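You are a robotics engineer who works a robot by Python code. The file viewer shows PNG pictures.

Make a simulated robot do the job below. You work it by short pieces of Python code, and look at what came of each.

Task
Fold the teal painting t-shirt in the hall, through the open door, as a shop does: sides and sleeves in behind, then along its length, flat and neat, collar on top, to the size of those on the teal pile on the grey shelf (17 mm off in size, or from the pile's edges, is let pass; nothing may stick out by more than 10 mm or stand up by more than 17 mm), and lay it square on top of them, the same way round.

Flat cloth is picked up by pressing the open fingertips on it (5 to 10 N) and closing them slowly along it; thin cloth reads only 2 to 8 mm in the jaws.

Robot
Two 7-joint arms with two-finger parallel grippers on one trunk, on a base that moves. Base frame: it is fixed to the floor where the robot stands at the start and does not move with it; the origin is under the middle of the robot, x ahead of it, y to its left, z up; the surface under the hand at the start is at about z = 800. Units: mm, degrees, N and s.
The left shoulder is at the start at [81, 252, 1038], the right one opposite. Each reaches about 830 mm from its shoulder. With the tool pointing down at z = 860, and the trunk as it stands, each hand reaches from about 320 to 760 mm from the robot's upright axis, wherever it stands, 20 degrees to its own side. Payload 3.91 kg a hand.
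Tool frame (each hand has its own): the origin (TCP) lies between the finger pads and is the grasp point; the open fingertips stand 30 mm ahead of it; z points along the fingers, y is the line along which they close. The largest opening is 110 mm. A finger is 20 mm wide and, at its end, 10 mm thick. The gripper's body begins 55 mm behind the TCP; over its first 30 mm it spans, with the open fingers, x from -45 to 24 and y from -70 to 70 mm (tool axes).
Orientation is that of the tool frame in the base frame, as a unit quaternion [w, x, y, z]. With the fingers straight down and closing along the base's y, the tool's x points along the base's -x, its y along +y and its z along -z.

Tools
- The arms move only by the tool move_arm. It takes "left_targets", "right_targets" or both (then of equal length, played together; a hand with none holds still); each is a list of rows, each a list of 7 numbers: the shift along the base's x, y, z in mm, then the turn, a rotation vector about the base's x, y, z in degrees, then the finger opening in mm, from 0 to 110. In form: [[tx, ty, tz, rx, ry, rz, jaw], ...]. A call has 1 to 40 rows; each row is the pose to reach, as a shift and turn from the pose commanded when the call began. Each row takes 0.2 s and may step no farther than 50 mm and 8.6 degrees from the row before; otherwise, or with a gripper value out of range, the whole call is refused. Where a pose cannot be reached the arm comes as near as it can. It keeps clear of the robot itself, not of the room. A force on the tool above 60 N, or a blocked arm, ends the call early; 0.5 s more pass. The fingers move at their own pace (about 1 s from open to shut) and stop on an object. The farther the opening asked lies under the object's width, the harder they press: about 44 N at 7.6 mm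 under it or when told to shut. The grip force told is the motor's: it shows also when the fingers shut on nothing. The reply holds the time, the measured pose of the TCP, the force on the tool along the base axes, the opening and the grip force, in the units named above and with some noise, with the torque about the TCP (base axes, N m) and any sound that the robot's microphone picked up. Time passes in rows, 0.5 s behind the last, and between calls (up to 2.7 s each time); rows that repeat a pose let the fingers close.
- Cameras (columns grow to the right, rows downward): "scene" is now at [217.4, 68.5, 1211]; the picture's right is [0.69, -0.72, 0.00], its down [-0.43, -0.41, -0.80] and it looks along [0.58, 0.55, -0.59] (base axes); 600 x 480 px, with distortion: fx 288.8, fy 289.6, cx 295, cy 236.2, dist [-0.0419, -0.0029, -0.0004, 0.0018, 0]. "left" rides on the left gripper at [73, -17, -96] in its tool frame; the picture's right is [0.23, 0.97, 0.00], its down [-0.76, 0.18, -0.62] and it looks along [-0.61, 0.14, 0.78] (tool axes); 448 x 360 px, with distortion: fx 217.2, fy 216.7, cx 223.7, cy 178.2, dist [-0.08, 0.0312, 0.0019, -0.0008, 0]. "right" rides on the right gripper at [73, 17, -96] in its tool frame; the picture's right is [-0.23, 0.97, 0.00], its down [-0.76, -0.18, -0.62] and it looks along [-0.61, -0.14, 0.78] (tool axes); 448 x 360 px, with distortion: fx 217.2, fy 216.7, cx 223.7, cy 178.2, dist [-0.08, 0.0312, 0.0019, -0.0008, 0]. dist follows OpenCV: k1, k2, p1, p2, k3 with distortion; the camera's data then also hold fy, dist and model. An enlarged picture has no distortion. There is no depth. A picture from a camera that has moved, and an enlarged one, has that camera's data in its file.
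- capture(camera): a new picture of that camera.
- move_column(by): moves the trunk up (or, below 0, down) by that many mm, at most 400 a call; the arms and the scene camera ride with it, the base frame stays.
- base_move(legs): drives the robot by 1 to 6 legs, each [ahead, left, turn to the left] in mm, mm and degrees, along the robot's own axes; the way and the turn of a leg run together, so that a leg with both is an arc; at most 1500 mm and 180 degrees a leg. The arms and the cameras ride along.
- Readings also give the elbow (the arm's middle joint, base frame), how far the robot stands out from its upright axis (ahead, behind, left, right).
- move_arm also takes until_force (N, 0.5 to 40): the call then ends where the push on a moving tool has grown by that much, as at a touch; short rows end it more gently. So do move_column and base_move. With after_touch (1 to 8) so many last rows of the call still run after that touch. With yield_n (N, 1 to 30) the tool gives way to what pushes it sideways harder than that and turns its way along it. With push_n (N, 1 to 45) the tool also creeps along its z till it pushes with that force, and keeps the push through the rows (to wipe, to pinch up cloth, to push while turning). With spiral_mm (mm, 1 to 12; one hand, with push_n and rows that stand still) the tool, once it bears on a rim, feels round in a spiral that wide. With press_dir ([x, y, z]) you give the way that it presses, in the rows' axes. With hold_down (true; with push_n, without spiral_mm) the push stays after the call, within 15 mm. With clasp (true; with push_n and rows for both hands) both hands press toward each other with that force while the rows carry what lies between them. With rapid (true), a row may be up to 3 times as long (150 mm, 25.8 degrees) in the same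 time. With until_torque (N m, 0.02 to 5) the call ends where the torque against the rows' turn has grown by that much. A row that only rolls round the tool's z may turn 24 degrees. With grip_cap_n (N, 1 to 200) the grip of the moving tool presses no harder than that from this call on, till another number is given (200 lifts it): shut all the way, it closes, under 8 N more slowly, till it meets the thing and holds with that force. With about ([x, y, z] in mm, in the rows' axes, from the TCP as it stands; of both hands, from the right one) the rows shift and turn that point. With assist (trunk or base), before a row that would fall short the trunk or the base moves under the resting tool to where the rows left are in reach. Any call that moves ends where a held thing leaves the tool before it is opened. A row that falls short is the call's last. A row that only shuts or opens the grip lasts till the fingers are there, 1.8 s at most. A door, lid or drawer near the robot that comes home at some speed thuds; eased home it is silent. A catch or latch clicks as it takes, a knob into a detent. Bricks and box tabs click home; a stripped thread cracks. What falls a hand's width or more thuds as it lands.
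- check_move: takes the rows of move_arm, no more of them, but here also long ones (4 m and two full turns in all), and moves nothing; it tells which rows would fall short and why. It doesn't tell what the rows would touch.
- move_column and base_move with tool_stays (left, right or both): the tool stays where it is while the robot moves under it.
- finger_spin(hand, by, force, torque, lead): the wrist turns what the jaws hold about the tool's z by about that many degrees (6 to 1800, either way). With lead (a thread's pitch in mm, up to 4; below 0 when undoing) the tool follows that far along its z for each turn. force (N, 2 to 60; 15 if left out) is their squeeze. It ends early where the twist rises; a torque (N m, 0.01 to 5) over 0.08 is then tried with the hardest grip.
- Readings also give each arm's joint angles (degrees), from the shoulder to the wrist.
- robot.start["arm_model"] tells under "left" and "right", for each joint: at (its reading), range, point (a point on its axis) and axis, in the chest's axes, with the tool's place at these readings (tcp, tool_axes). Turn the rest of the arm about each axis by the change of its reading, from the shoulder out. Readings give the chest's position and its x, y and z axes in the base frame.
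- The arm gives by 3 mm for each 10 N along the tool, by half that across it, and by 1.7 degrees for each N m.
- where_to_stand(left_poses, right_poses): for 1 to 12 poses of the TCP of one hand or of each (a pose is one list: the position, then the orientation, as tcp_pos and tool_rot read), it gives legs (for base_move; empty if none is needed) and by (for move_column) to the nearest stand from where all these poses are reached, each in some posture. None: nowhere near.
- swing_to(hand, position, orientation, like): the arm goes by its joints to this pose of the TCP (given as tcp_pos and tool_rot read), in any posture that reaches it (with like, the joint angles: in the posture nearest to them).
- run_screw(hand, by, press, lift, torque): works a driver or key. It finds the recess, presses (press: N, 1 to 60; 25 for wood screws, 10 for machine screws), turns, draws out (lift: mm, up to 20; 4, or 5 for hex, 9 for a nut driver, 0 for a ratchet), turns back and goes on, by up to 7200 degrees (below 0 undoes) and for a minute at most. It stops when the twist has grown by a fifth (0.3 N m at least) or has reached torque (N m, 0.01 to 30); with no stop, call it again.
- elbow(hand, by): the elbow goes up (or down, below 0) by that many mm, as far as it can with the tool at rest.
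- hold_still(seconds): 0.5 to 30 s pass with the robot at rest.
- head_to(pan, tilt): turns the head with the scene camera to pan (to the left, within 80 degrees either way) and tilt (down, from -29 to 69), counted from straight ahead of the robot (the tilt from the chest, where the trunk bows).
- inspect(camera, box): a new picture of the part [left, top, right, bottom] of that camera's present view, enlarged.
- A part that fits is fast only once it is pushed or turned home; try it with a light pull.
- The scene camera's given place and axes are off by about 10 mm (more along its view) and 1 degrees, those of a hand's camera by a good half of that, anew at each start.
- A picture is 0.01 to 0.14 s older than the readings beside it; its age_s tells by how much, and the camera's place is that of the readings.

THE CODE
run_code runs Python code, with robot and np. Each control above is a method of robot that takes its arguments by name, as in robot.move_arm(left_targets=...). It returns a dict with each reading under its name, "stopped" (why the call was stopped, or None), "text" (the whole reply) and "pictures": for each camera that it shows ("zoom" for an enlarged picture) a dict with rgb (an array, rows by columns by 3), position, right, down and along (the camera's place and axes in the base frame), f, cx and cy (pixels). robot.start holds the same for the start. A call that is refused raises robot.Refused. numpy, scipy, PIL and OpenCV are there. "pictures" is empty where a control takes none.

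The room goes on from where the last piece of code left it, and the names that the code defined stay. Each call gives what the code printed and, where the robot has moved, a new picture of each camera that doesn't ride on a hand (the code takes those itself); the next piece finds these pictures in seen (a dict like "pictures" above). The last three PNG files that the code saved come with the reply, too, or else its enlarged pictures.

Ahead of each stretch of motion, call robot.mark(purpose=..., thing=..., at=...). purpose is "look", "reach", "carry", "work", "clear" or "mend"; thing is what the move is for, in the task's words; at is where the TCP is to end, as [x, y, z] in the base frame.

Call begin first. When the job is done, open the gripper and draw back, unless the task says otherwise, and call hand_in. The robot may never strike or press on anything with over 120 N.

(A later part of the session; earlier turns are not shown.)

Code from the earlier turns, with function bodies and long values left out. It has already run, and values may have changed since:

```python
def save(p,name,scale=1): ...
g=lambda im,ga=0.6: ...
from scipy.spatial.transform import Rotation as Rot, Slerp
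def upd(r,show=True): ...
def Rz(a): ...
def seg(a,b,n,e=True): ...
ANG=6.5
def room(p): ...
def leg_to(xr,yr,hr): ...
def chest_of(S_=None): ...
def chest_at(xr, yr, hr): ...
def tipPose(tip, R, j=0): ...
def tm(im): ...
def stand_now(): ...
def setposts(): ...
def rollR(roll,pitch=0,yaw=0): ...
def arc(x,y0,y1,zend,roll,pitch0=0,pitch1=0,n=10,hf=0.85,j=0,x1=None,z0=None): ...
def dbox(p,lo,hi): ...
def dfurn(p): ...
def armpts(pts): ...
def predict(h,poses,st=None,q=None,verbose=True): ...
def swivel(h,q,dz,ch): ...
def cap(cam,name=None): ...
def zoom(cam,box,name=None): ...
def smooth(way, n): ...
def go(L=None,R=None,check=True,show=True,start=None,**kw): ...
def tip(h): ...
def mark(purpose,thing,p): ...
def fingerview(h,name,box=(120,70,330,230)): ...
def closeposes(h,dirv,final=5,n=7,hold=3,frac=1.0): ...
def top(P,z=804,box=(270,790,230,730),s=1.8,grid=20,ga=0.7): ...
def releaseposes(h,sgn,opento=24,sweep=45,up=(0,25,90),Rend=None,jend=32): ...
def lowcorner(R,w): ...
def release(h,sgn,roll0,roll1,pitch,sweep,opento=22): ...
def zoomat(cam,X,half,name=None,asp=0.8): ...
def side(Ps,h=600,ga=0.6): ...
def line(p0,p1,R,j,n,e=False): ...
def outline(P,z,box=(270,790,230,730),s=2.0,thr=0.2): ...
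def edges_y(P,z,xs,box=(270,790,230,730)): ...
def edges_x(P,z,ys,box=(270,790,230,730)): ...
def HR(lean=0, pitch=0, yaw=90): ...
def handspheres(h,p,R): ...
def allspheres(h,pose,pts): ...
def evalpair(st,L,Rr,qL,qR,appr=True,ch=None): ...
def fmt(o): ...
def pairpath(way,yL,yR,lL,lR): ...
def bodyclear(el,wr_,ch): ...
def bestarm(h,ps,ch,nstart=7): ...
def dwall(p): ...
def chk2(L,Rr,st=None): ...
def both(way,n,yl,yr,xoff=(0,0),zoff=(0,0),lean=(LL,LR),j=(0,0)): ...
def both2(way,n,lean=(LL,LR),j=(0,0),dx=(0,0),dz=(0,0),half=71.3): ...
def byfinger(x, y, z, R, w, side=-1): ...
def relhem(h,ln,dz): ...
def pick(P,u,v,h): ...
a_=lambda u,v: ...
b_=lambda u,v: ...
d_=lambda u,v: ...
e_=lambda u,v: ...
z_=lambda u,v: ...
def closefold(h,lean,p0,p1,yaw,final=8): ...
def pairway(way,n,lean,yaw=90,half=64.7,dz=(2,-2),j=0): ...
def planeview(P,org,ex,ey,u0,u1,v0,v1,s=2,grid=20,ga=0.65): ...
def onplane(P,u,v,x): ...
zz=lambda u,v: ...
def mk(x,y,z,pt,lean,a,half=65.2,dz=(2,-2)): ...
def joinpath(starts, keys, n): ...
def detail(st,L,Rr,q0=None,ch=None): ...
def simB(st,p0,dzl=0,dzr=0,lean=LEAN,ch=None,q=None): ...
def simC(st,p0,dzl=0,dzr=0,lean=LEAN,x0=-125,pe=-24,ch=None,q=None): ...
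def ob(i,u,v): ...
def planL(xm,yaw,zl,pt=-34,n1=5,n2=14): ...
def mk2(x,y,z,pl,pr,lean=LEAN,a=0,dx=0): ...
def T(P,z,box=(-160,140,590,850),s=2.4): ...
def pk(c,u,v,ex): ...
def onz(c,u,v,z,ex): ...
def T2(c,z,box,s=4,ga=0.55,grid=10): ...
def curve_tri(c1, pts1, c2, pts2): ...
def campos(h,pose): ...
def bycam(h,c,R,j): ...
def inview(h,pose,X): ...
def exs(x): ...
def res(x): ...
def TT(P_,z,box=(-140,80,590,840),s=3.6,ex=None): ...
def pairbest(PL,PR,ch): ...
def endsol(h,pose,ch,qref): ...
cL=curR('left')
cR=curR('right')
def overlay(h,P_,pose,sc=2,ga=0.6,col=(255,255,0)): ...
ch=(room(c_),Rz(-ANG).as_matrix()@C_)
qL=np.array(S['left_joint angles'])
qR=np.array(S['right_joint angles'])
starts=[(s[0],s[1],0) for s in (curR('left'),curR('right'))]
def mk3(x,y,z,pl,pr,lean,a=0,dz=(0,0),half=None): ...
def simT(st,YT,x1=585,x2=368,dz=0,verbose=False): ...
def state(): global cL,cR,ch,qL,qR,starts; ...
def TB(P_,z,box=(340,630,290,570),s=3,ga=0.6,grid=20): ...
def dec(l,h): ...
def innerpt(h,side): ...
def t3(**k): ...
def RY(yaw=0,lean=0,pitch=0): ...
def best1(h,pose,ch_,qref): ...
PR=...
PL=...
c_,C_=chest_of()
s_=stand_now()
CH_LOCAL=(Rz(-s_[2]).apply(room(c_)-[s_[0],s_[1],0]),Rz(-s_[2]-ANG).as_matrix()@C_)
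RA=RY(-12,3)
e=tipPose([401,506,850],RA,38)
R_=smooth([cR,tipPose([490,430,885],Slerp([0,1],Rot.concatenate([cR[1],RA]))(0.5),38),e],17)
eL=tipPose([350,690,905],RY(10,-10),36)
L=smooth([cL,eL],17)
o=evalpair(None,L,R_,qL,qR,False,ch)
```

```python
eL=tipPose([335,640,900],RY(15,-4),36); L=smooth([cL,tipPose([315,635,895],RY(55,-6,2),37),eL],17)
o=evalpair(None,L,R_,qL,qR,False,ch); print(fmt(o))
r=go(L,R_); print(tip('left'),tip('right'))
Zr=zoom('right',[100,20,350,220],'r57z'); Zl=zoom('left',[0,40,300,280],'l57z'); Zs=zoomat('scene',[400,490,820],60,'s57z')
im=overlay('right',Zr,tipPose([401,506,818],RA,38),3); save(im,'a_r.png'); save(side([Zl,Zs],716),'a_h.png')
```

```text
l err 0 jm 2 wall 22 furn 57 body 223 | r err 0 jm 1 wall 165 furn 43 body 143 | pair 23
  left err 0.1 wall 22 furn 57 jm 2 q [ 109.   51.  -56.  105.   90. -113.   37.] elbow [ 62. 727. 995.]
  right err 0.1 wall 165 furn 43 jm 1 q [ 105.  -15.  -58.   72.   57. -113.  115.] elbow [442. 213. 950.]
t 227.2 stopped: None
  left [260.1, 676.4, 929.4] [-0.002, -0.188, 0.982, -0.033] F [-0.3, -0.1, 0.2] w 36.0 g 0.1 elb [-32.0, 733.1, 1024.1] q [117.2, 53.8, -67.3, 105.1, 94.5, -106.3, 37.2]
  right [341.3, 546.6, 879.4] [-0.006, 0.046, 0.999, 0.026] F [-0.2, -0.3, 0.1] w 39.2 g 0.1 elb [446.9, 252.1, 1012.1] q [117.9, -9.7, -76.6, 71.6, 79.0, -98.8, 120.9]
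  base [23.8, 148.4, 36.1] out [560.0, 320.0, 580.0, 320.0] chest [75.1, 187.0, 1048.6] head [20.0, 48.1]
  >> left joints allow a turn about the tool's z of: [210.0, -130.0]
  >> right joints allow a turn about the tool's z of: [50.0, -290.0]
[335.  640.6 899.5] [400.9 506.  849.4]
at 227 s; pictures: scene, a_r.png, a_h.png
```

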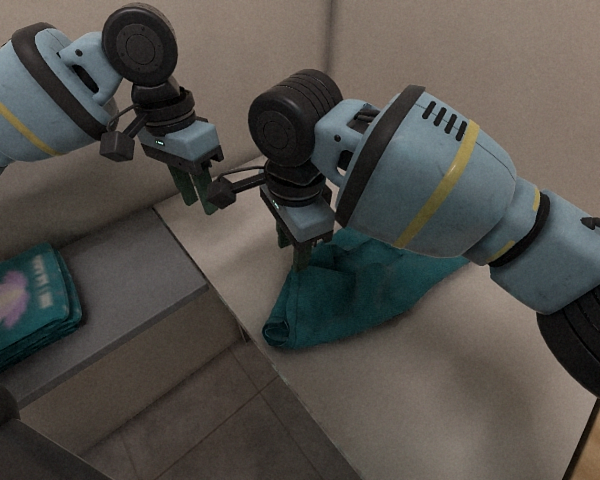

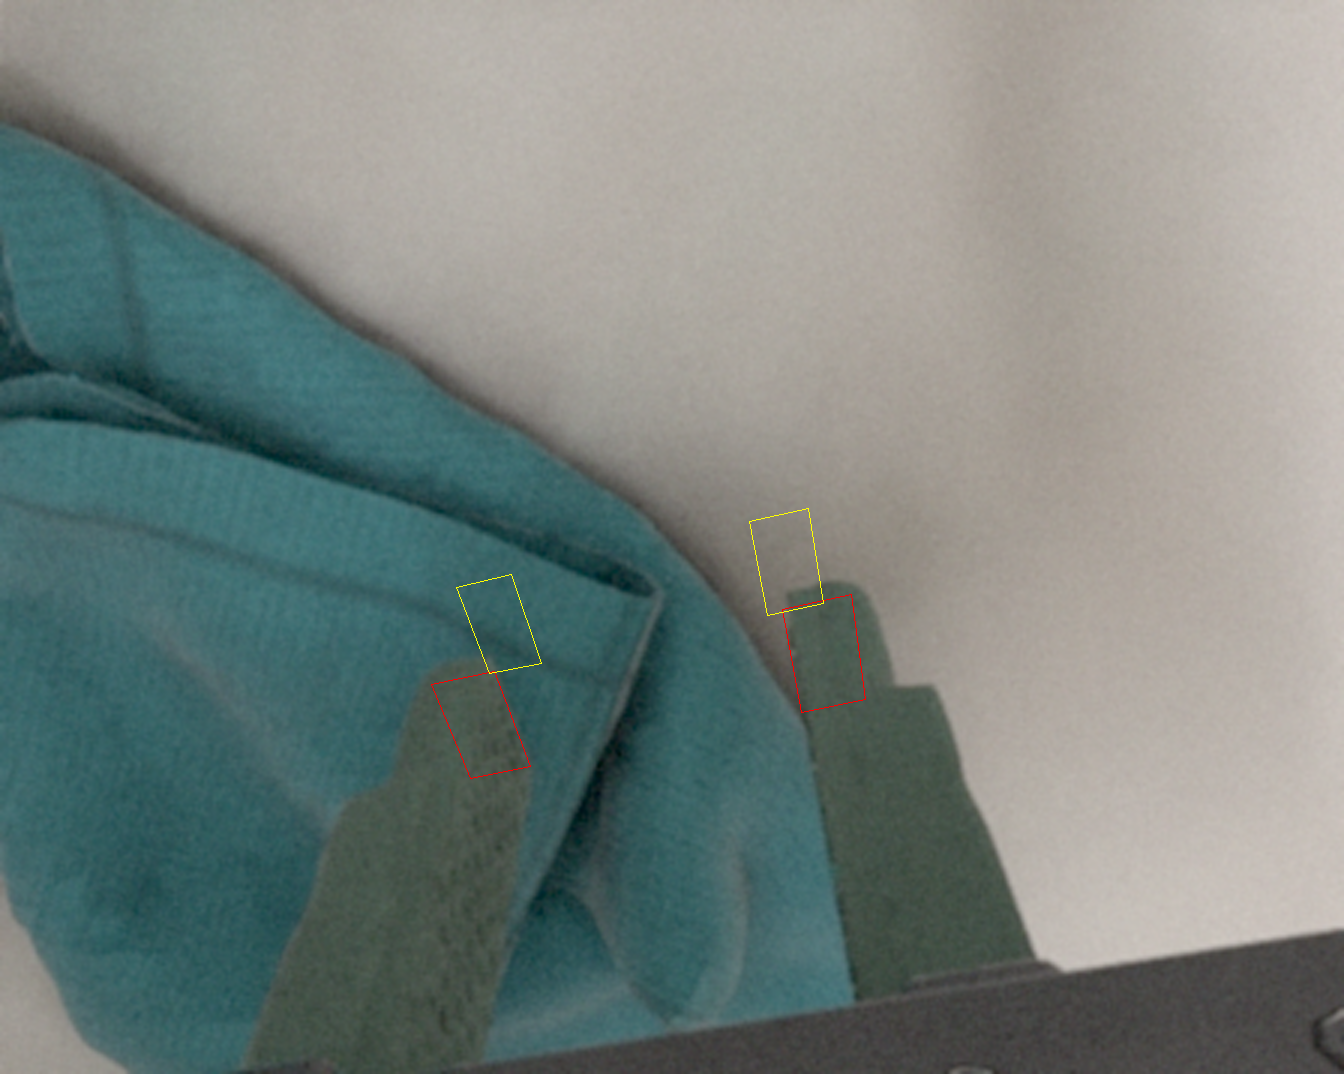

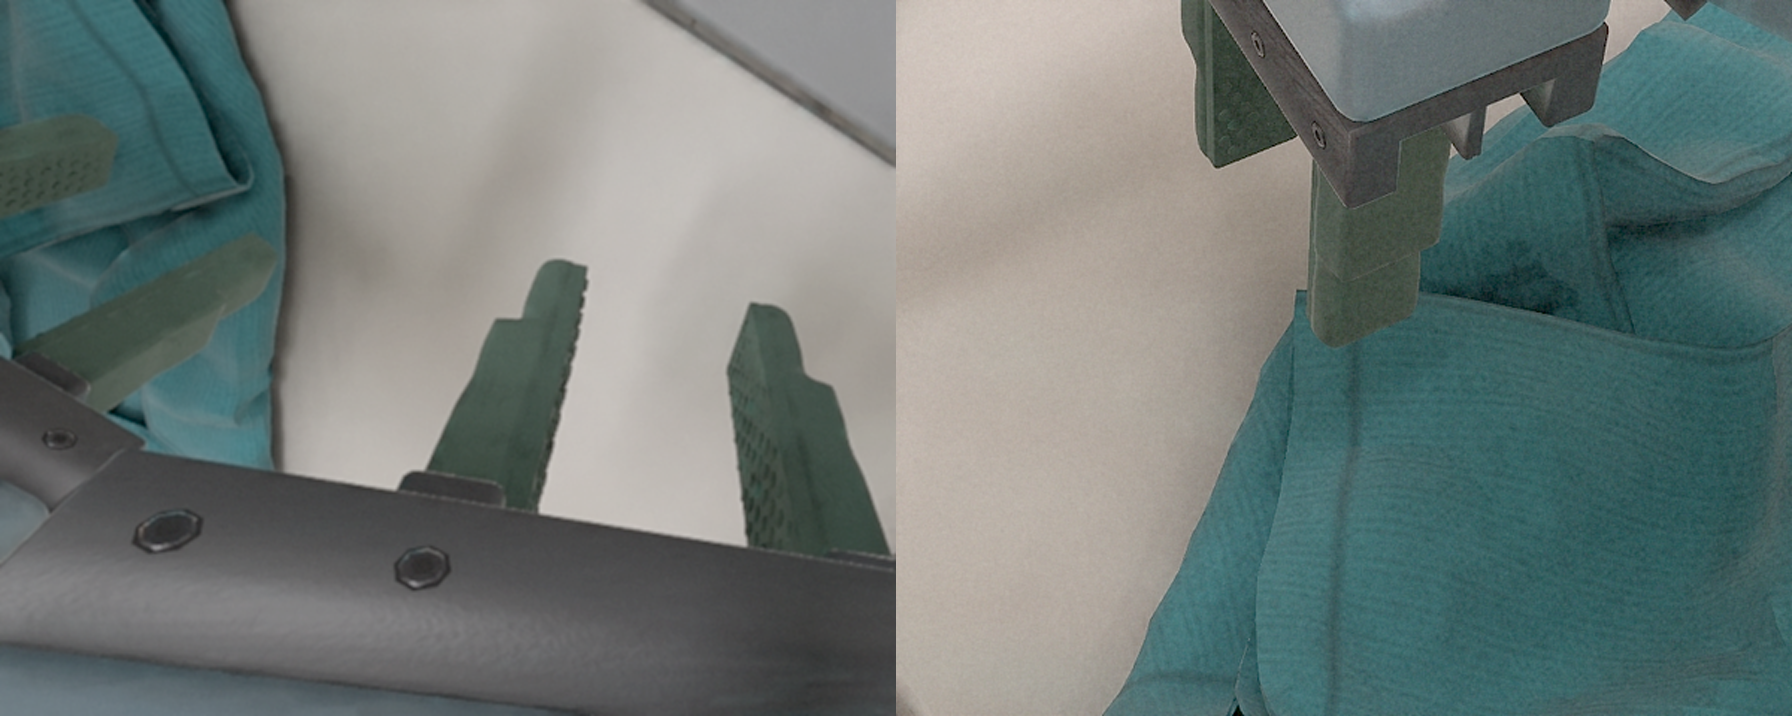

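```python
PZ={'s':(Zs,716),'l':(Zl,716),'r':(Zr,1074)}; EX={}
print('corner',t3(s=(401,291),l=(245,190),r=(653,597)),t3(s=(401,291),r=(653,597)),'stitch',t3(l=(212,200),r=(617,682)))
print('far loop edge',curve_tri('r',[(600,485),(660,530),(720,600),(780,690)],'l',[(235,0),(258,60),(275,110),(286,180),(284,260),(274,350),(275,460)]))
print('hem edge',curve_tri('r',[(600,585),(520,553),(420,508)],'l',[(243,190),(222,150),(205,105),(185,55),(155,0)]))
print('seam',curve_tri('r',[(635,645),(600,735),(560,825)],'l',[(243,190),(180,207),(100,225),(30,245)]))
```

```text
corner (array([401.1, 508.4, 823.9]), array([0.5, 0.8, 1.3])) (array([400.8, 508.4, 823.6]), array([0.9, 0.9])) stitch (array([412.2, 496.9, 821.9]), array([0.9, 0.9]))
far loop edge [([387.2, 506.0, 803.3], 0.1), ([396.2, 512.1, 808.7], 0.1), ([410.1, 516.5, 812.6], 0.3), ([429.4, 519.4, 814.0], 0.1)]
hem edge [([394.1, 502.2, 824.4], 0.0), ([386.5, 492.4, 818.2], 0.1), ([375.6, 480.4, 811.2], 0.0)]
seam [([410.7, 500.5, 813.2], 0.0), ([419.9, 489.1, 820.3], 0.1), ([431.5, 475.2, 823.5], 0.1)]
at 227 s; pictures: none, as the robot has not moved
```

```python
def byf(p,R,w,d):
    # pose from the inner bottom edge of the finger that lies toward room direction d
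    ax=R.apply([0,1,0]); ax=ax*np.sign(np.dot(ax[:2],d[:2])); return tipPose(np.array(p,float)-ax*w/2,R,w)
state(); RA=RY(-8,0); pin=np.array([402,488,817.]); d=[0,-1]
A=seg(cR,byf(pin,RA,34,d),4)+[byf(pin,RA,w,d) for w in(26,18,11)]+[byf(pin+[0,0,1],RA,5,d)]; e=byf(pin+[0,0,2],RA,3,d); A+=[(e[0],e[1],0)]*2
mark('mend',"near hem corner of the t-shirt",e[0])
r=go(None,A); state(); t0_=tip('right')
U=smooth([starts[1],tipPose(t0_+[-3,-6,18],RA,0),tipPose(t0_+[-10,-22,42],RA,0)],4)
r=go(None,U); print(tip('right'))
Zr=zoom('right',[100,20,350,220],'r58z'); Zl=zoom('left',[0,40,300,280],'l58z'); save(side([Zr,Zl],716),'a_h.png')
```

```text
right err 0.1 wall 237 furn 109 jm 12 q [115.  -8. -79.  73.  79. -99. 118.] elbow [477. 193. 997.]
t 229.6 stopped: None
  left [260.1, 676.5, 929.2] [-0.002, -0.188, 0.982, -0.033] F [-0.1, -0.2, 0.3] w 36.0 g 0.2 elb [-32.0, 733.1, 1024.1] q [117.2, 53.8, -67.3, 105.1, 94.5, -106.3, 37.3]
  right [344.5, 532.3, 848.6] [0.001, 0.015, 1.0, 0.002] F [0.1, -0.1, 0.5] w 3.8 g 12.6 elb [452.0, 246.0, 994.0] q [115.0, -8.2, -78.7, 73.6, 77.9, -99.2, 117.8]
  base [23.8, 148.4, 36.1] out [560.0, 320.0, 580.0, 310.0] chest [75.2, 187.0, 1048.5] head [20.0, 48.1]
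  >> right joints allow a turn about the tool's z of: [60.0, -290.0]
  right err 0.1 wall 226 furn 112 jm 11 q [ 118.   -6.  -75.   81.   81. -104.  122.] elbow [ 488.  183. 1011.]
t 230.9 stopped: None
  left [260.1, 676.4, 929.2] [-0.002, -0.188, 0.982, -0.033] F [0.1, 0.1, 0.2] w 36.0 g 0.1 elb [-32.0, 733.1, 1024.1] q [117.2, 53.8, -67.3, 105.1, 94.5, -106.4, 37.3]
  right [337.6, 509.1, 890.7] [-0.002, 0.014, 1.0, -0.001] F [0.4, -0.2, 0.0] w 3.8 g 20.1 elb [468.0, 234.9, 1027.1] q [120.9, -5.1, -79.0, 80.5, 85.5, -100.6, 122.6]
  base [23.8, 148.4, 36.1] out [560.0, 320.0, 580.0, 310.0] chest [75.2, 187.1, 1048.2] head [20.0, 48.1]
  >> right joints allow a turn about the tool's z of: [50.0, -290.0]
[392.9 467.6 860.7]
at 231 s; pictures: scene, a_h.png
```

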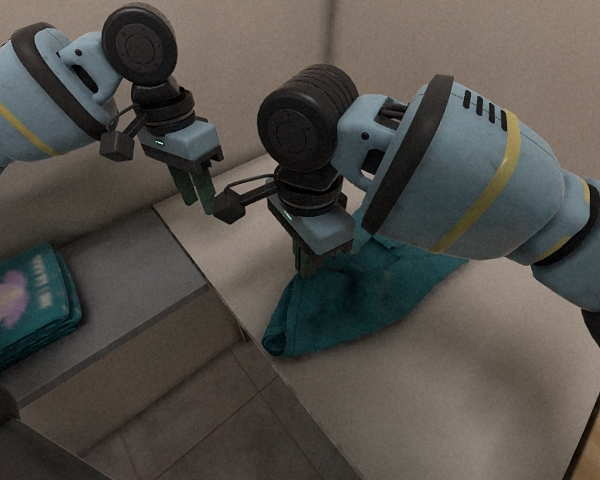

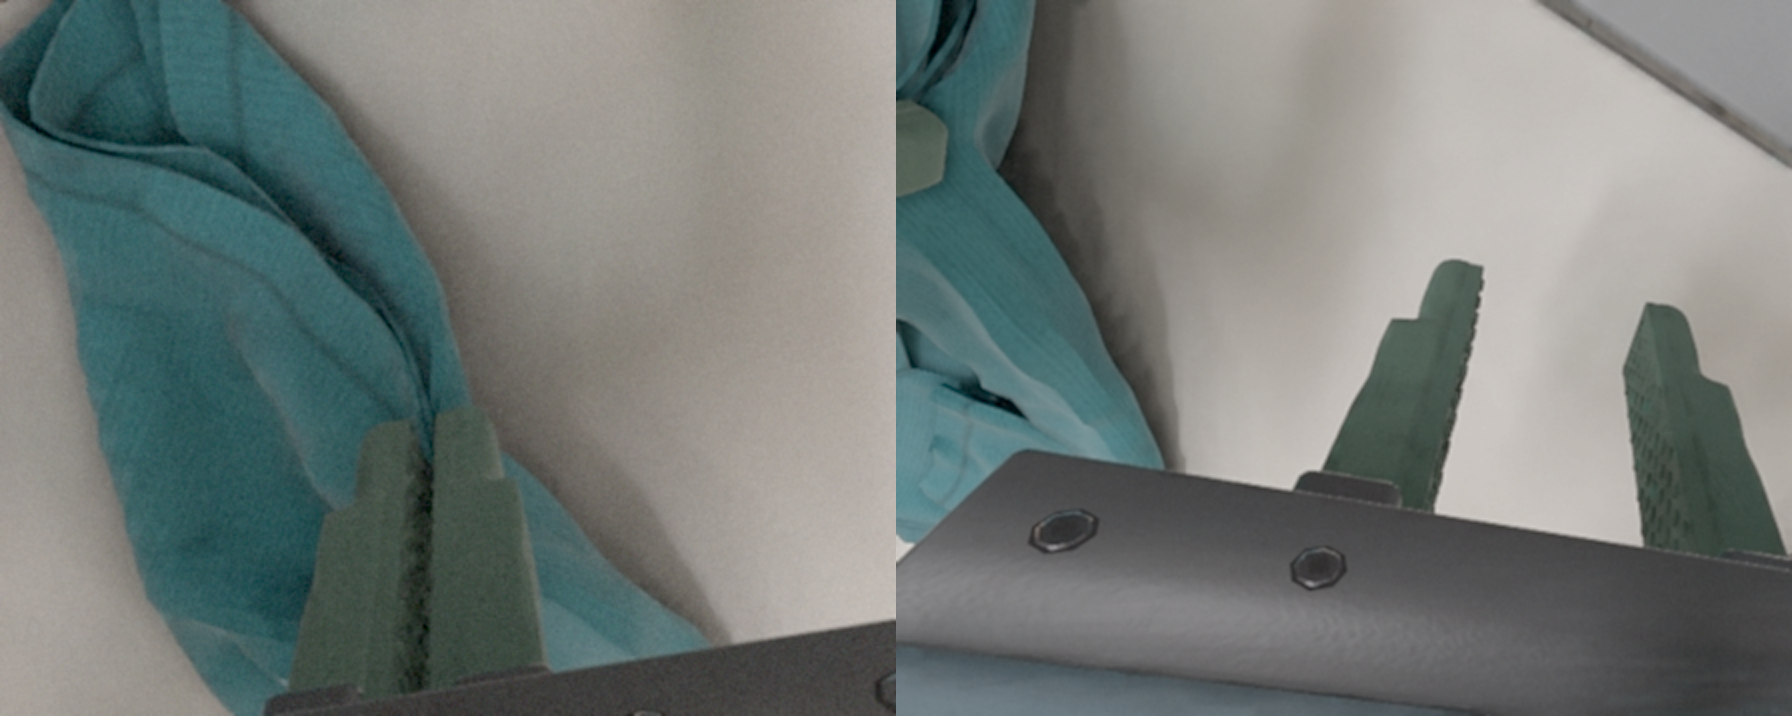

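```python
state()
U=smooth([starts[1],tipPose([399,486,838],RA,0),tipPose([402,492,824],RA,0)],4)+[tipPose([402,492,824],RA,16),tipPose([402,492,826],RA,26),tipPose([402,492,836],RA,28),tipPose([402,494,850],RA,30)]
r=go(None,U); print(tip('right'))
Zr=zoom('right',[100,20,350,220],'r59z'); Zl=zoom('left',[0,40,200,200],'l59z'); Zs=zoomat('scene',[400,490,820],60,'s59z'); save(side([Zr,Zl],716),'a_h.png'); save(g(Zs['rgb'],0.55),'a_s.png',2)
```

```text
right err 0.3 wall 226 furn 124 jm 14 q [121.  -9. -80.  72.  84. -99. 118.] elbow [ 476.  197. 1026.]
t 233.2 stopped: None
  left [260.0, 676.4, 929.2] [-0.002, -0.188, 0.982, -0.033] F [0.1, 0.0, 0.4] w 36.0 g 0.1 elb [-32.0, 733.1, 1024.1] q [117.2, 53.8, -67.3, 105.1, 94.5, -106.4, 37.3]
  right [343.4, 536.7, 880.7] [-0.001, 0.014, 1.0, -0.002] F [0.2, -0.4, 0.2] w 29.7 g 0.0 elb [449.0, 250.9, 1023.2] q [120.3, -9.3, -79.4, 71.3, 83.3, -99.6, 117.5]
  base [23.8, 148.3, 36.1] out [560.0, 320.0, 580.0, 320.0] chest [75.1, 187.1, 1048.2] head [20.0, 48.1]
  >> right joints allow a turn about the tool's z of: [60.0, -290.0]
[401.9 494.3 850.7]
at 233 s; pictures: scene, a_h.png, a_s.png
```

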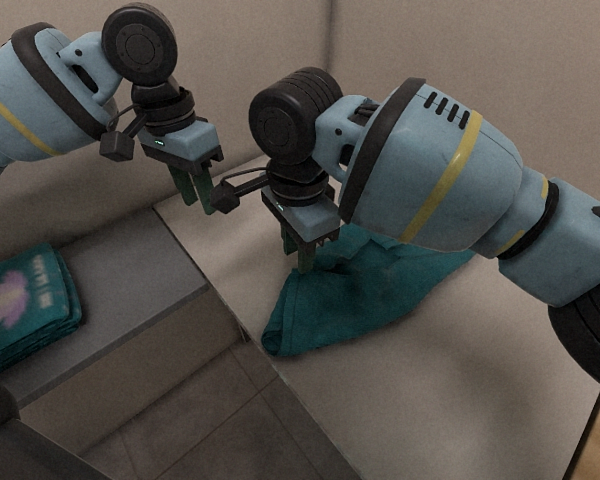

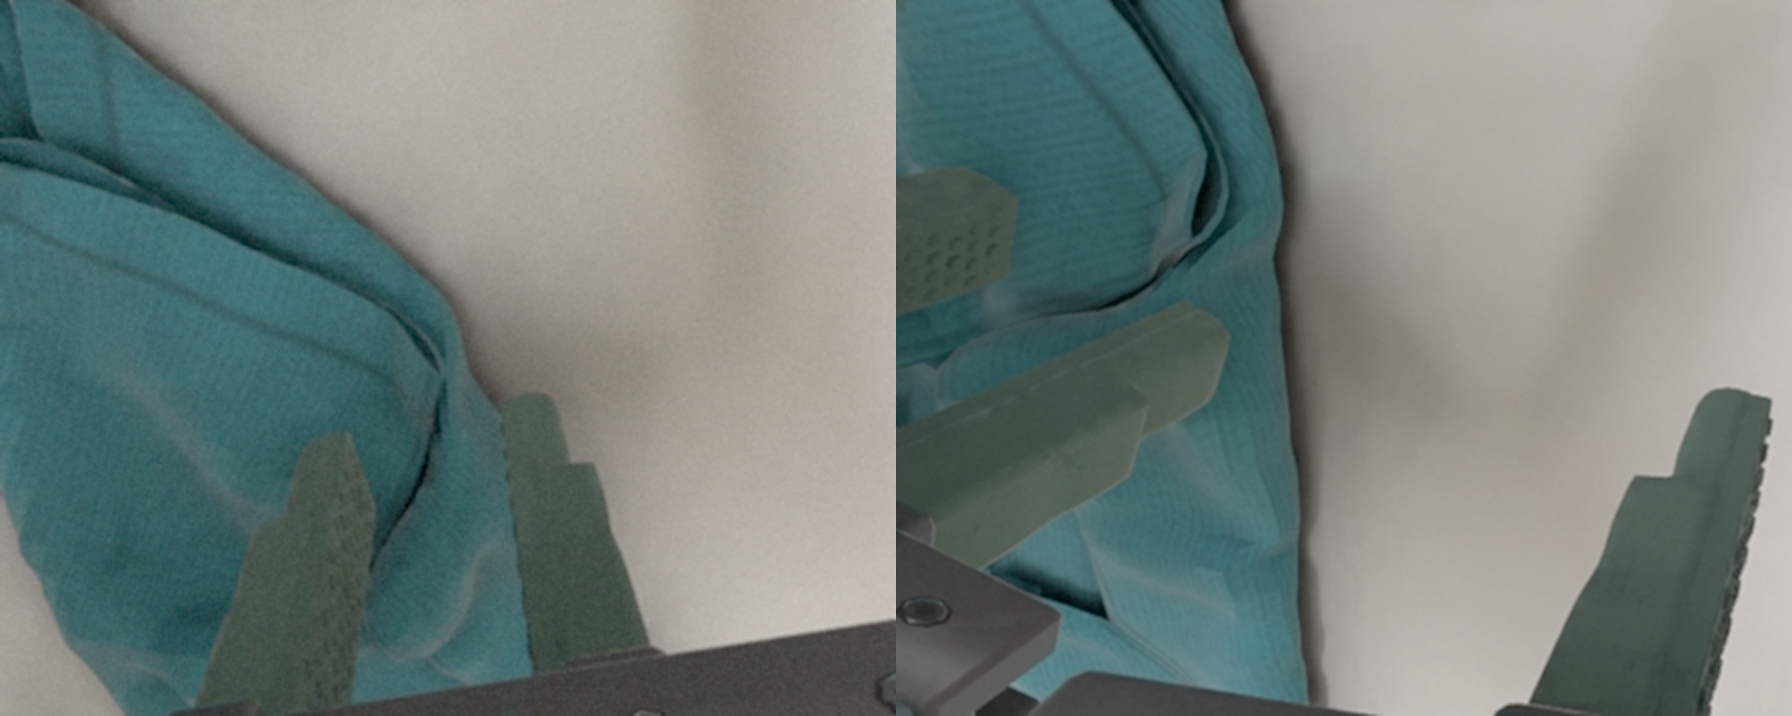

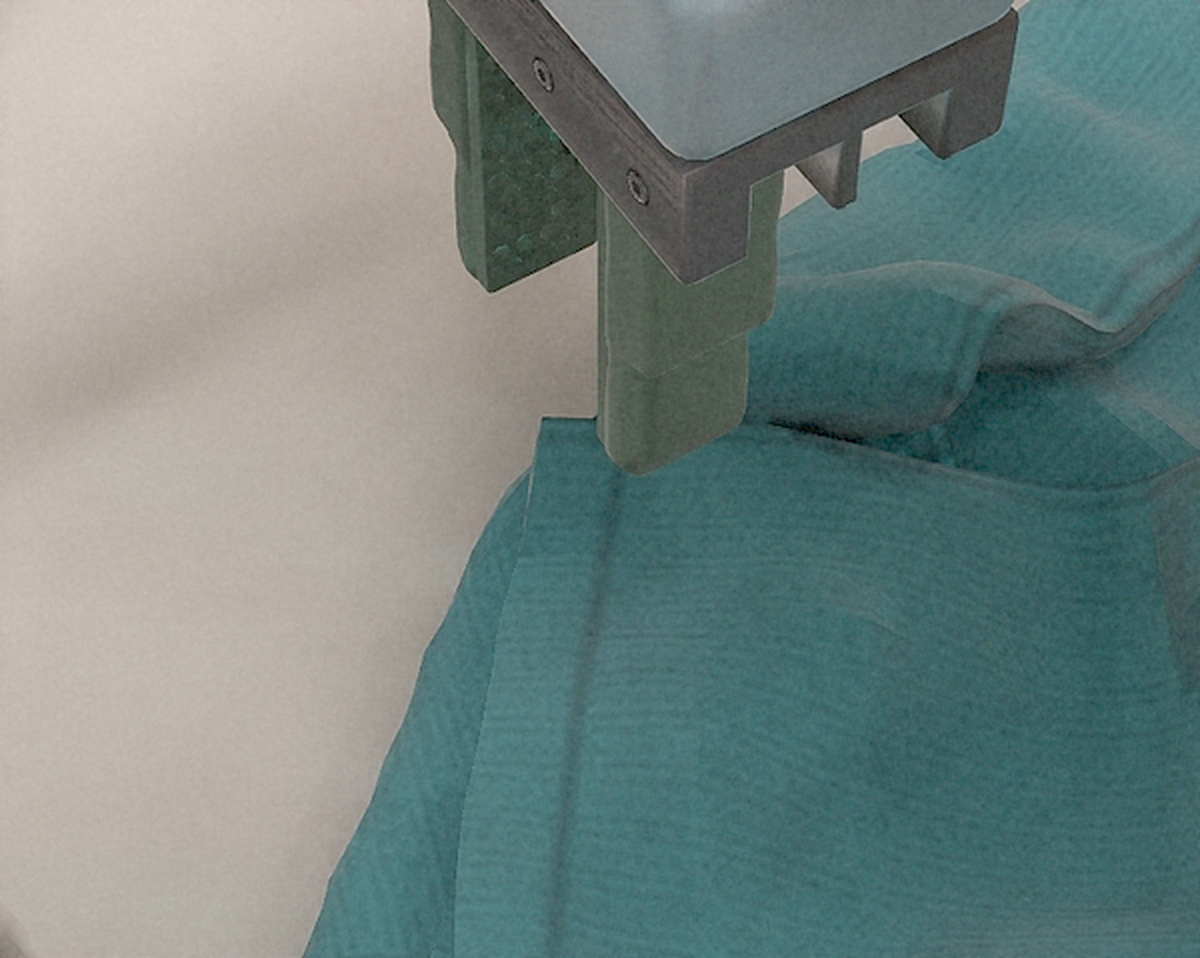

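```python
PZ={'s':(Zs,958),'l':(Zl,716),'r':(Zr,716)}; EX={}
print('corner',t3(s=(542,418),l=(303,240),r=(440,373)),t3(s=(542,418),r=(440,373)),t3(l=(303,240),r=(440,373)))
print('far loop R/S',curve_tri('r',[(380,235),(420,268),(452,305),(468,365)],'s',[(380,790),(420,660),(470,550),(500,500),(532,468)]))
print('far loop R/L',curve_tri('r',[(380,235),(420,268),(452,305),(468,365),(495,408)],'l',[(330,0),(355,70),(378,130),(386,200),(380,260),(386,330),(397,450)]))
print('hem edge',curve_tri('r',[(420,350),(390,318),(340,287),(280,260)],'s',[(542,418),(530,490),(515,570),(495,650),(478,740),(458,860)]))
print('finger',t3(s=(490,291),r=(503,402)),tip('right'))
```

```text
corner (array([394.3, 499.2, 830.7]), array([1.2, 0.1, 1.1])) (array([394.3, 499.2, 830.8]), array([1.1, 1.1])) (array([393.3, 499.6, 831.3]), array([0.5, 0.5]))
far loop R/S [([368.5, 494.3, 803.4], 0.0), ([378.5, 500.0, 803.6], 0.1), ([388.5, 504.2, 805.8], 0.1), ([398.6, 503.6, 812.7], 4.7)]
far loop R/L [([367.8, 494.9, 806.9], 0.1), ([377.0, 500.8, 809.1], 0.0), ([386.4, 504.9, 812.2], 0.0), ([403.1, 502.8, 807.8], 0.1), ([416.5, 505.4, 808.1], 0.0)]
hem edge [([390.0, 495.7, 821.9], 0.0), ([383.2, 490.9, 814.6], 0.1), ([373.2, 483.0, 813.1], 0.1), ([362.9, 473.7, 814.6], 0.0)]
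finger (array([395.4, 511.6, 850.4]), array([0.4, 0.4])) [401.9 494.3 850.7]
at 233 s; pictures: none, as the robot has not moved
```

```python
state(); RA=RY(-8,0); c0=np.array([397,496,821.5])
A=seg(cR,tipPose(c0,RA,24),4)+[tipPose(c0+[0,-1,0],RA,14),tipPose(c0+[0,-2,0.5],RA,6),tipPose(c0+[0,-2,0.5],RA,0),tipPose(c0+[0,-2,0.5],RA,0),tipPose(c0+[0,-2,0.5],RA,0)]
r=go(None,A,show=False); state(); t0_=tip('right')
U=smooth([starts[1],tipPose(t0_+[-2,-6,18],RA,0),tipPose(t0_+[-8,-22,40],RA,0)],4)
r=go(None,U); print(tip('right'))
Zr=zoom('right',[100,20,350,220],'r60z'); Zl=zoom('left',[0,40,200,200],'l60z'); save(side([Zr,Zl],716),'a_h.png')
```

```text
right err 0.1 wall 239 furn 121 jm 14 q [118.  -9. -81.  73.  81. -97. 118.] elbow [ 475.  197. 1008.]
  right err 0.2 wall 226 furn 128 jm 14 q [ 121.   -6.  -79.   80.   85. -101.  123.] elbow [ 488.  185. 1028.]
t 237.0 stopped: None
  left [260.1, 676.4, 929.2] [-0.002, -0.188, 0.982, -0.033] F [0.1, 0.1, 0.2] w 36.0 g 0.0 elb [-32.0, 733.1, 1024.1] q [117.2, 53.8, -67.3, 105.1, 94.5, -106.3, 37.3]
  right [333.2, 512.3, 892.1] [0.001, 0.014, 1.0, 0.002] F [0.3, -0.2, -0.1] w 3.8 g 19.8 elb [464.1, 237.9, 1026.1] q [120.7, -6.0, -78.6, 80.1, 84.8, -100.9, 122.9]
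  base [23.8, 148.4, 36.1] out [560.0, 320.0, 580.0, 310.0] chest [75.2, 187.1, 1048.2] head [20.0, 48.1]
  >> right joints allow a turn about the tool's z of: [50.0, -290.0]
[389.1 471.4 862.1]
at 237 s; pictures: scene, a_h.png
```

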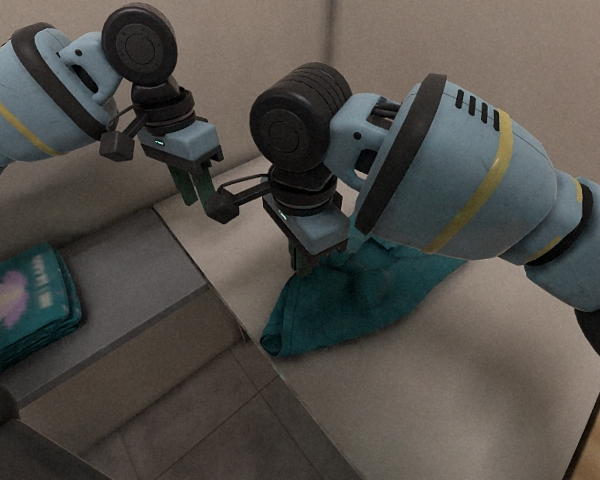

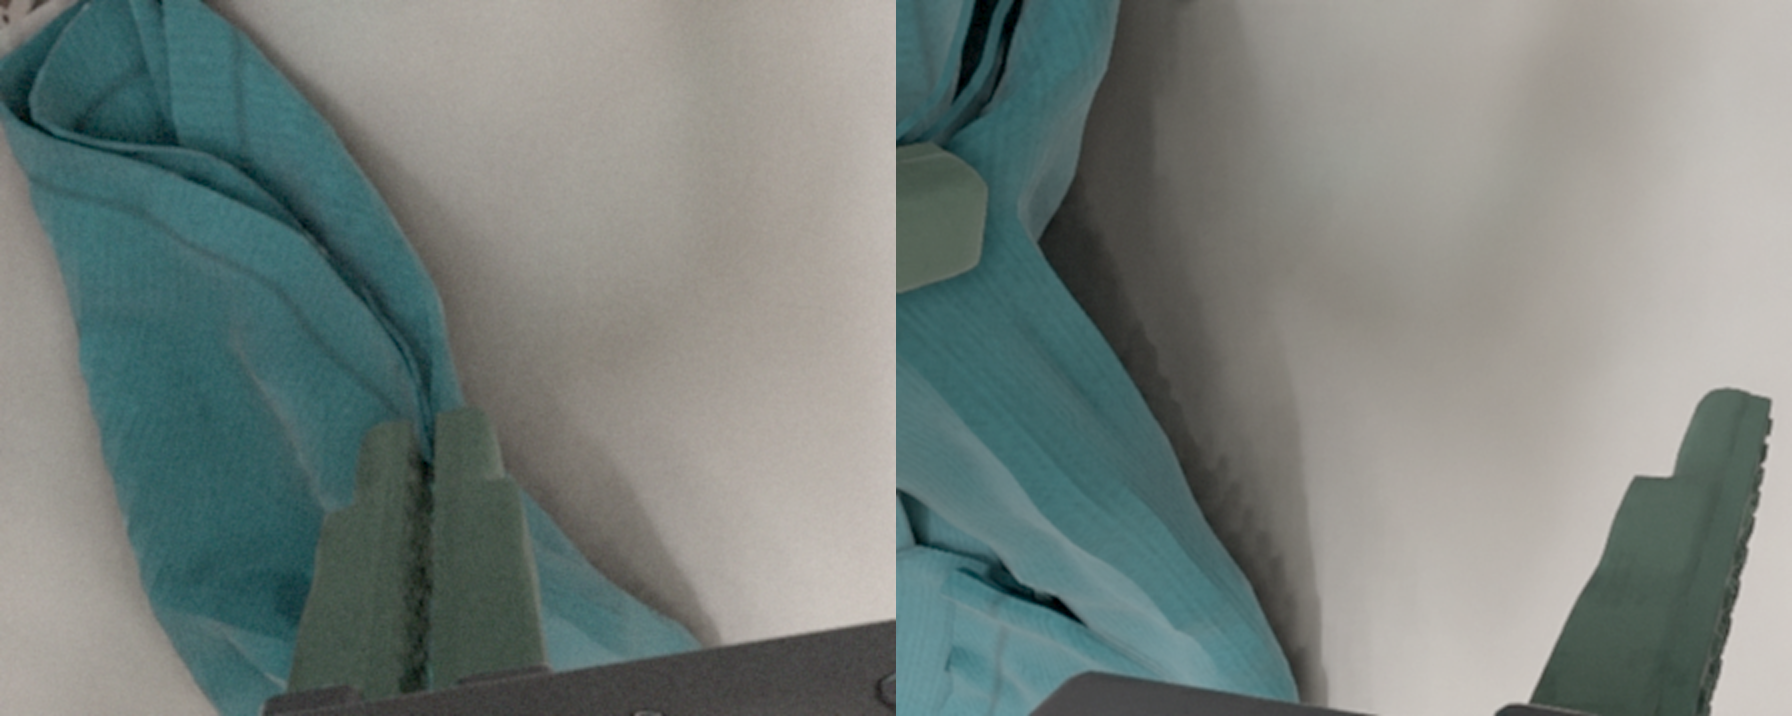

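```python
state()
U=smooth([starts[1],tipPose([398,492,840],RA,0),tipPose([402,500,824],RA,0)],4)+[tipPose([402,500,824],RA,16),tipPose([402,500,828],RA,24)]
U+=smooth([U[-1],tipPose([404,498,852],RA,28),tipPose([455,455,868],RY(-20,6),34)],6)
r=go(None,U); print(tip('right'))
Zr=zoom('right',[90,0,370,224],'r61z'); Zl=zoom('left',[0,40,200,200],'l61z'); Zs=zoomat('scene',[430,460,820],70,'s61z'); save(g(Zr['rgb'],0.55),'a_r.png',3); save(g(Zl['rgb'],0.6),'a_l.png',3); save(g(Zs['rgb'],0.55),'a_s.png',2)
```

```text
right err 0.3 wall 192 furn 124 jm 13 q [120.   4. -76.  84.  83. -97. 128.] elbow [ 522.  138. 1021.]
t 240.3 stopped: None
  left [259.9, 676.6, 929.1] [-0.002, -0.188, 0.982, -0.033] F [-0.1, 0.1, 0.3] w 36.0 g 0.0 elb [-32.0, 733.1, 1024.1] q [117.2, 53.8, -67.2, 105.1, 94.5, -106.4, 37.4]
  right [400.1, 501.3, 897.2] [-0.012, 0.117, 0.992, 0.051] F [0.1, -0.3, 0.0] w 35.0 g 0.0 elb [502.1, 197.1, 1020.1] q [119.6, 3.7, -76.2, 83.7, 82.4, -97.2, 128.0]
  base [23.8, 148.4, 36.1] out [570.0, 320.0, 580.0, 320.0] chest [75.1, 187.3, 1047.9] head [20.0, 48.1]
  >> right joints allow a turn about the tool's z of: [50.0, -300.0]
[454.3 455.9 867.4]
at 240 s; pictures: scene, a_r.png, a_l.png, a_s.png
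```

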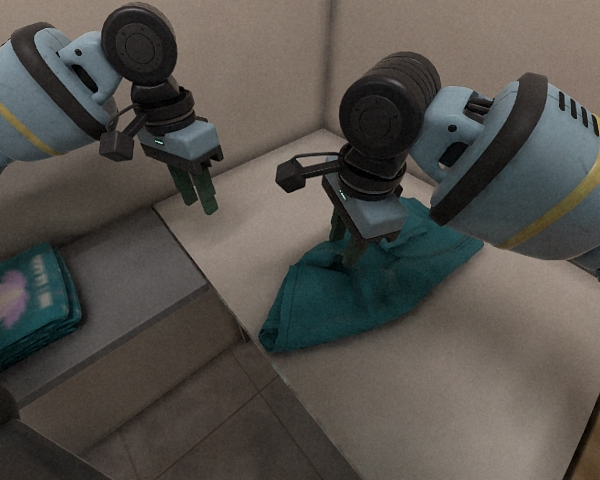

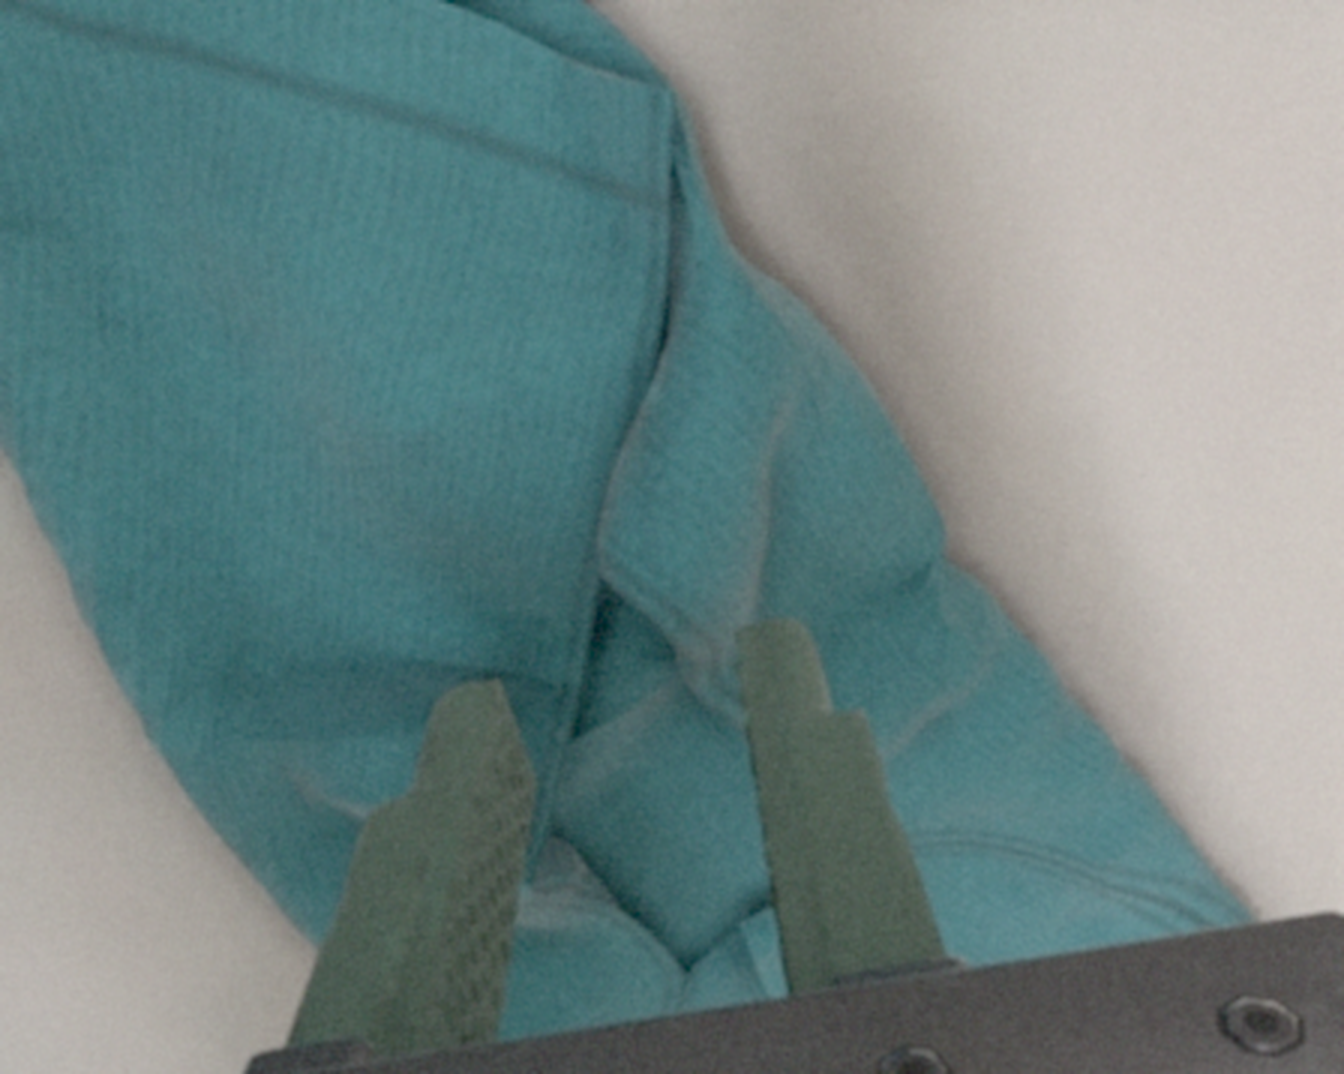

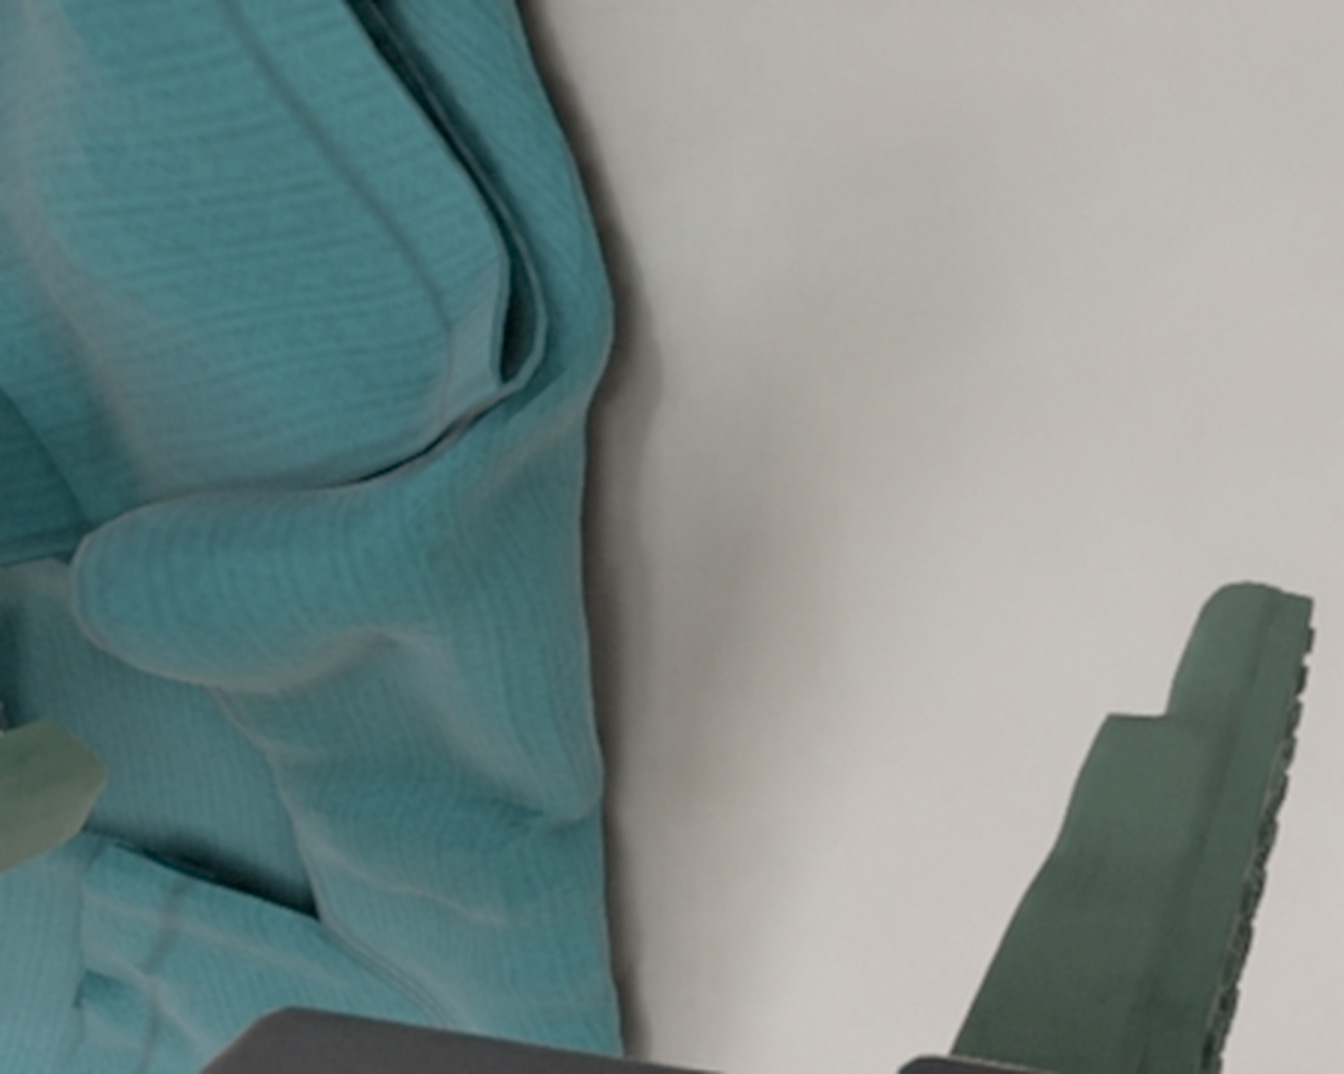

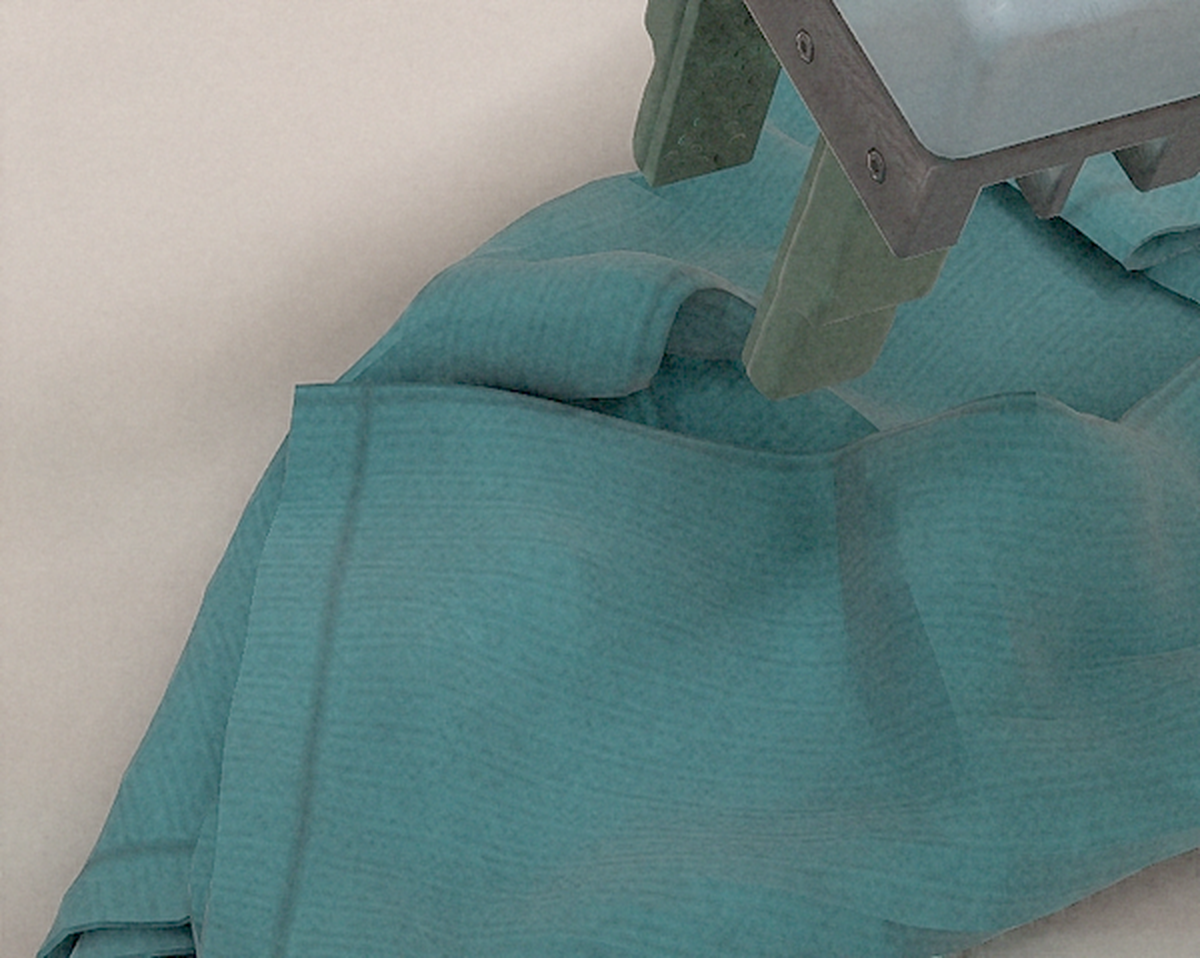

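```python
PZ={'s':(Zs,958),'l':(Zl,1074),'r':(Zr,1074)}; EX={}
print('corner',t3(s=(296,386),l=(505,388),r=(668,92)))
seamS=[(296,386),(370,385),(450,386),(530,395),(600,410),(680,437),(760,452),(835,455),(880,432),(960,405),(1035,393),(1080,413),(1120,422),(1200,362)]
print('seam',curve_tri('r',[(668,205),(662,320),(620,440),(597,600),(575,720),(550,800),(530,870)],'s',seamS))
print('seam S->R',curve_tri('s',[(680,437),(760,452),(835,455),(880,432),(960,405),(1035,393)],'r',[(668,92),(668,205),(662,320),(620,440),(597,600),(575,720),(550,800),(530,870),(520,900)]))
print('far arch',curve_tri('s',[(600,398),(650,385),(668,335),(690,292),(750,305)],'l',[(110,520),(75,560),(75,620),(130,665),(215,688),(290,690)]))
print('far ridge',curve_tri('r',[(690,140),(690,230),(670,350),(625,440),(600,540)],'l',[(560,400),(500,410),(440,455),(360,485),(240,490),(140,505),(85,545)]))
```

```text
corner (array([395.3, 506. , 830.2]), array([0.4, 0.3, 0.2]))
seam [([406.6, 498.8, 828.6], 0.3), ([419.3, 490.0, 826.1], 0.4), ([429.6, 474.8, 829.1], 0.1), ([455.4, 453.4, 813.9], 0.0), ([472.5, 435.6, 818.3], 0.1), ([477.1, 425.3, 834.0], 0.1), ([482.6, 416.0, 843.9], 0.3)]
seam S->R [([449.1, 458.8, 816.5], 0.0), ([460.6, 448.5, 812.2], 0.0), ([470.3, 438.7, 812.8], 0.0), ([473.6, 432.7, 823.7], 0.1), ([479.0, 421.7, 839.0], 0.1), ([485.1, 412.0, 847.2], 0.0)]
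far arch [([432.5, 463.4, 843.9], 7.0), ([439.6, 459.7, 840.6], 0.7), ([444.4, 461.3, 849.0], 0.1), ([453.0, 464.7, 850.9], 0.0), ([476.6, 468.4, 824.3], 0.0)]
far ridge [([398.2, 499.7, 879.1], 0.0), ([408.4, 498.2, 849.8], 0.0), ([413.4, 487.4, 876.4], 1.2), ([439.3, 473.3, 789.6], 0.0), ([449.0, 459.3, 803.6], 0.0)]
at 240 s; pictures: none, as the robot has not moved
```

```python
Ps=cap('scene'); PL=cap('left'); PR=cap('right')
Z=zoomat('scene',[520,435,805],300)
save(g(Z['rgb']),'a.png',1)
save(side([PL,PR],h=640),'b.png',1)
print(Z['rgb'].shape)
```

```text
(479, 600, 3)
at 240 s; pictures: a.png, b.png
```

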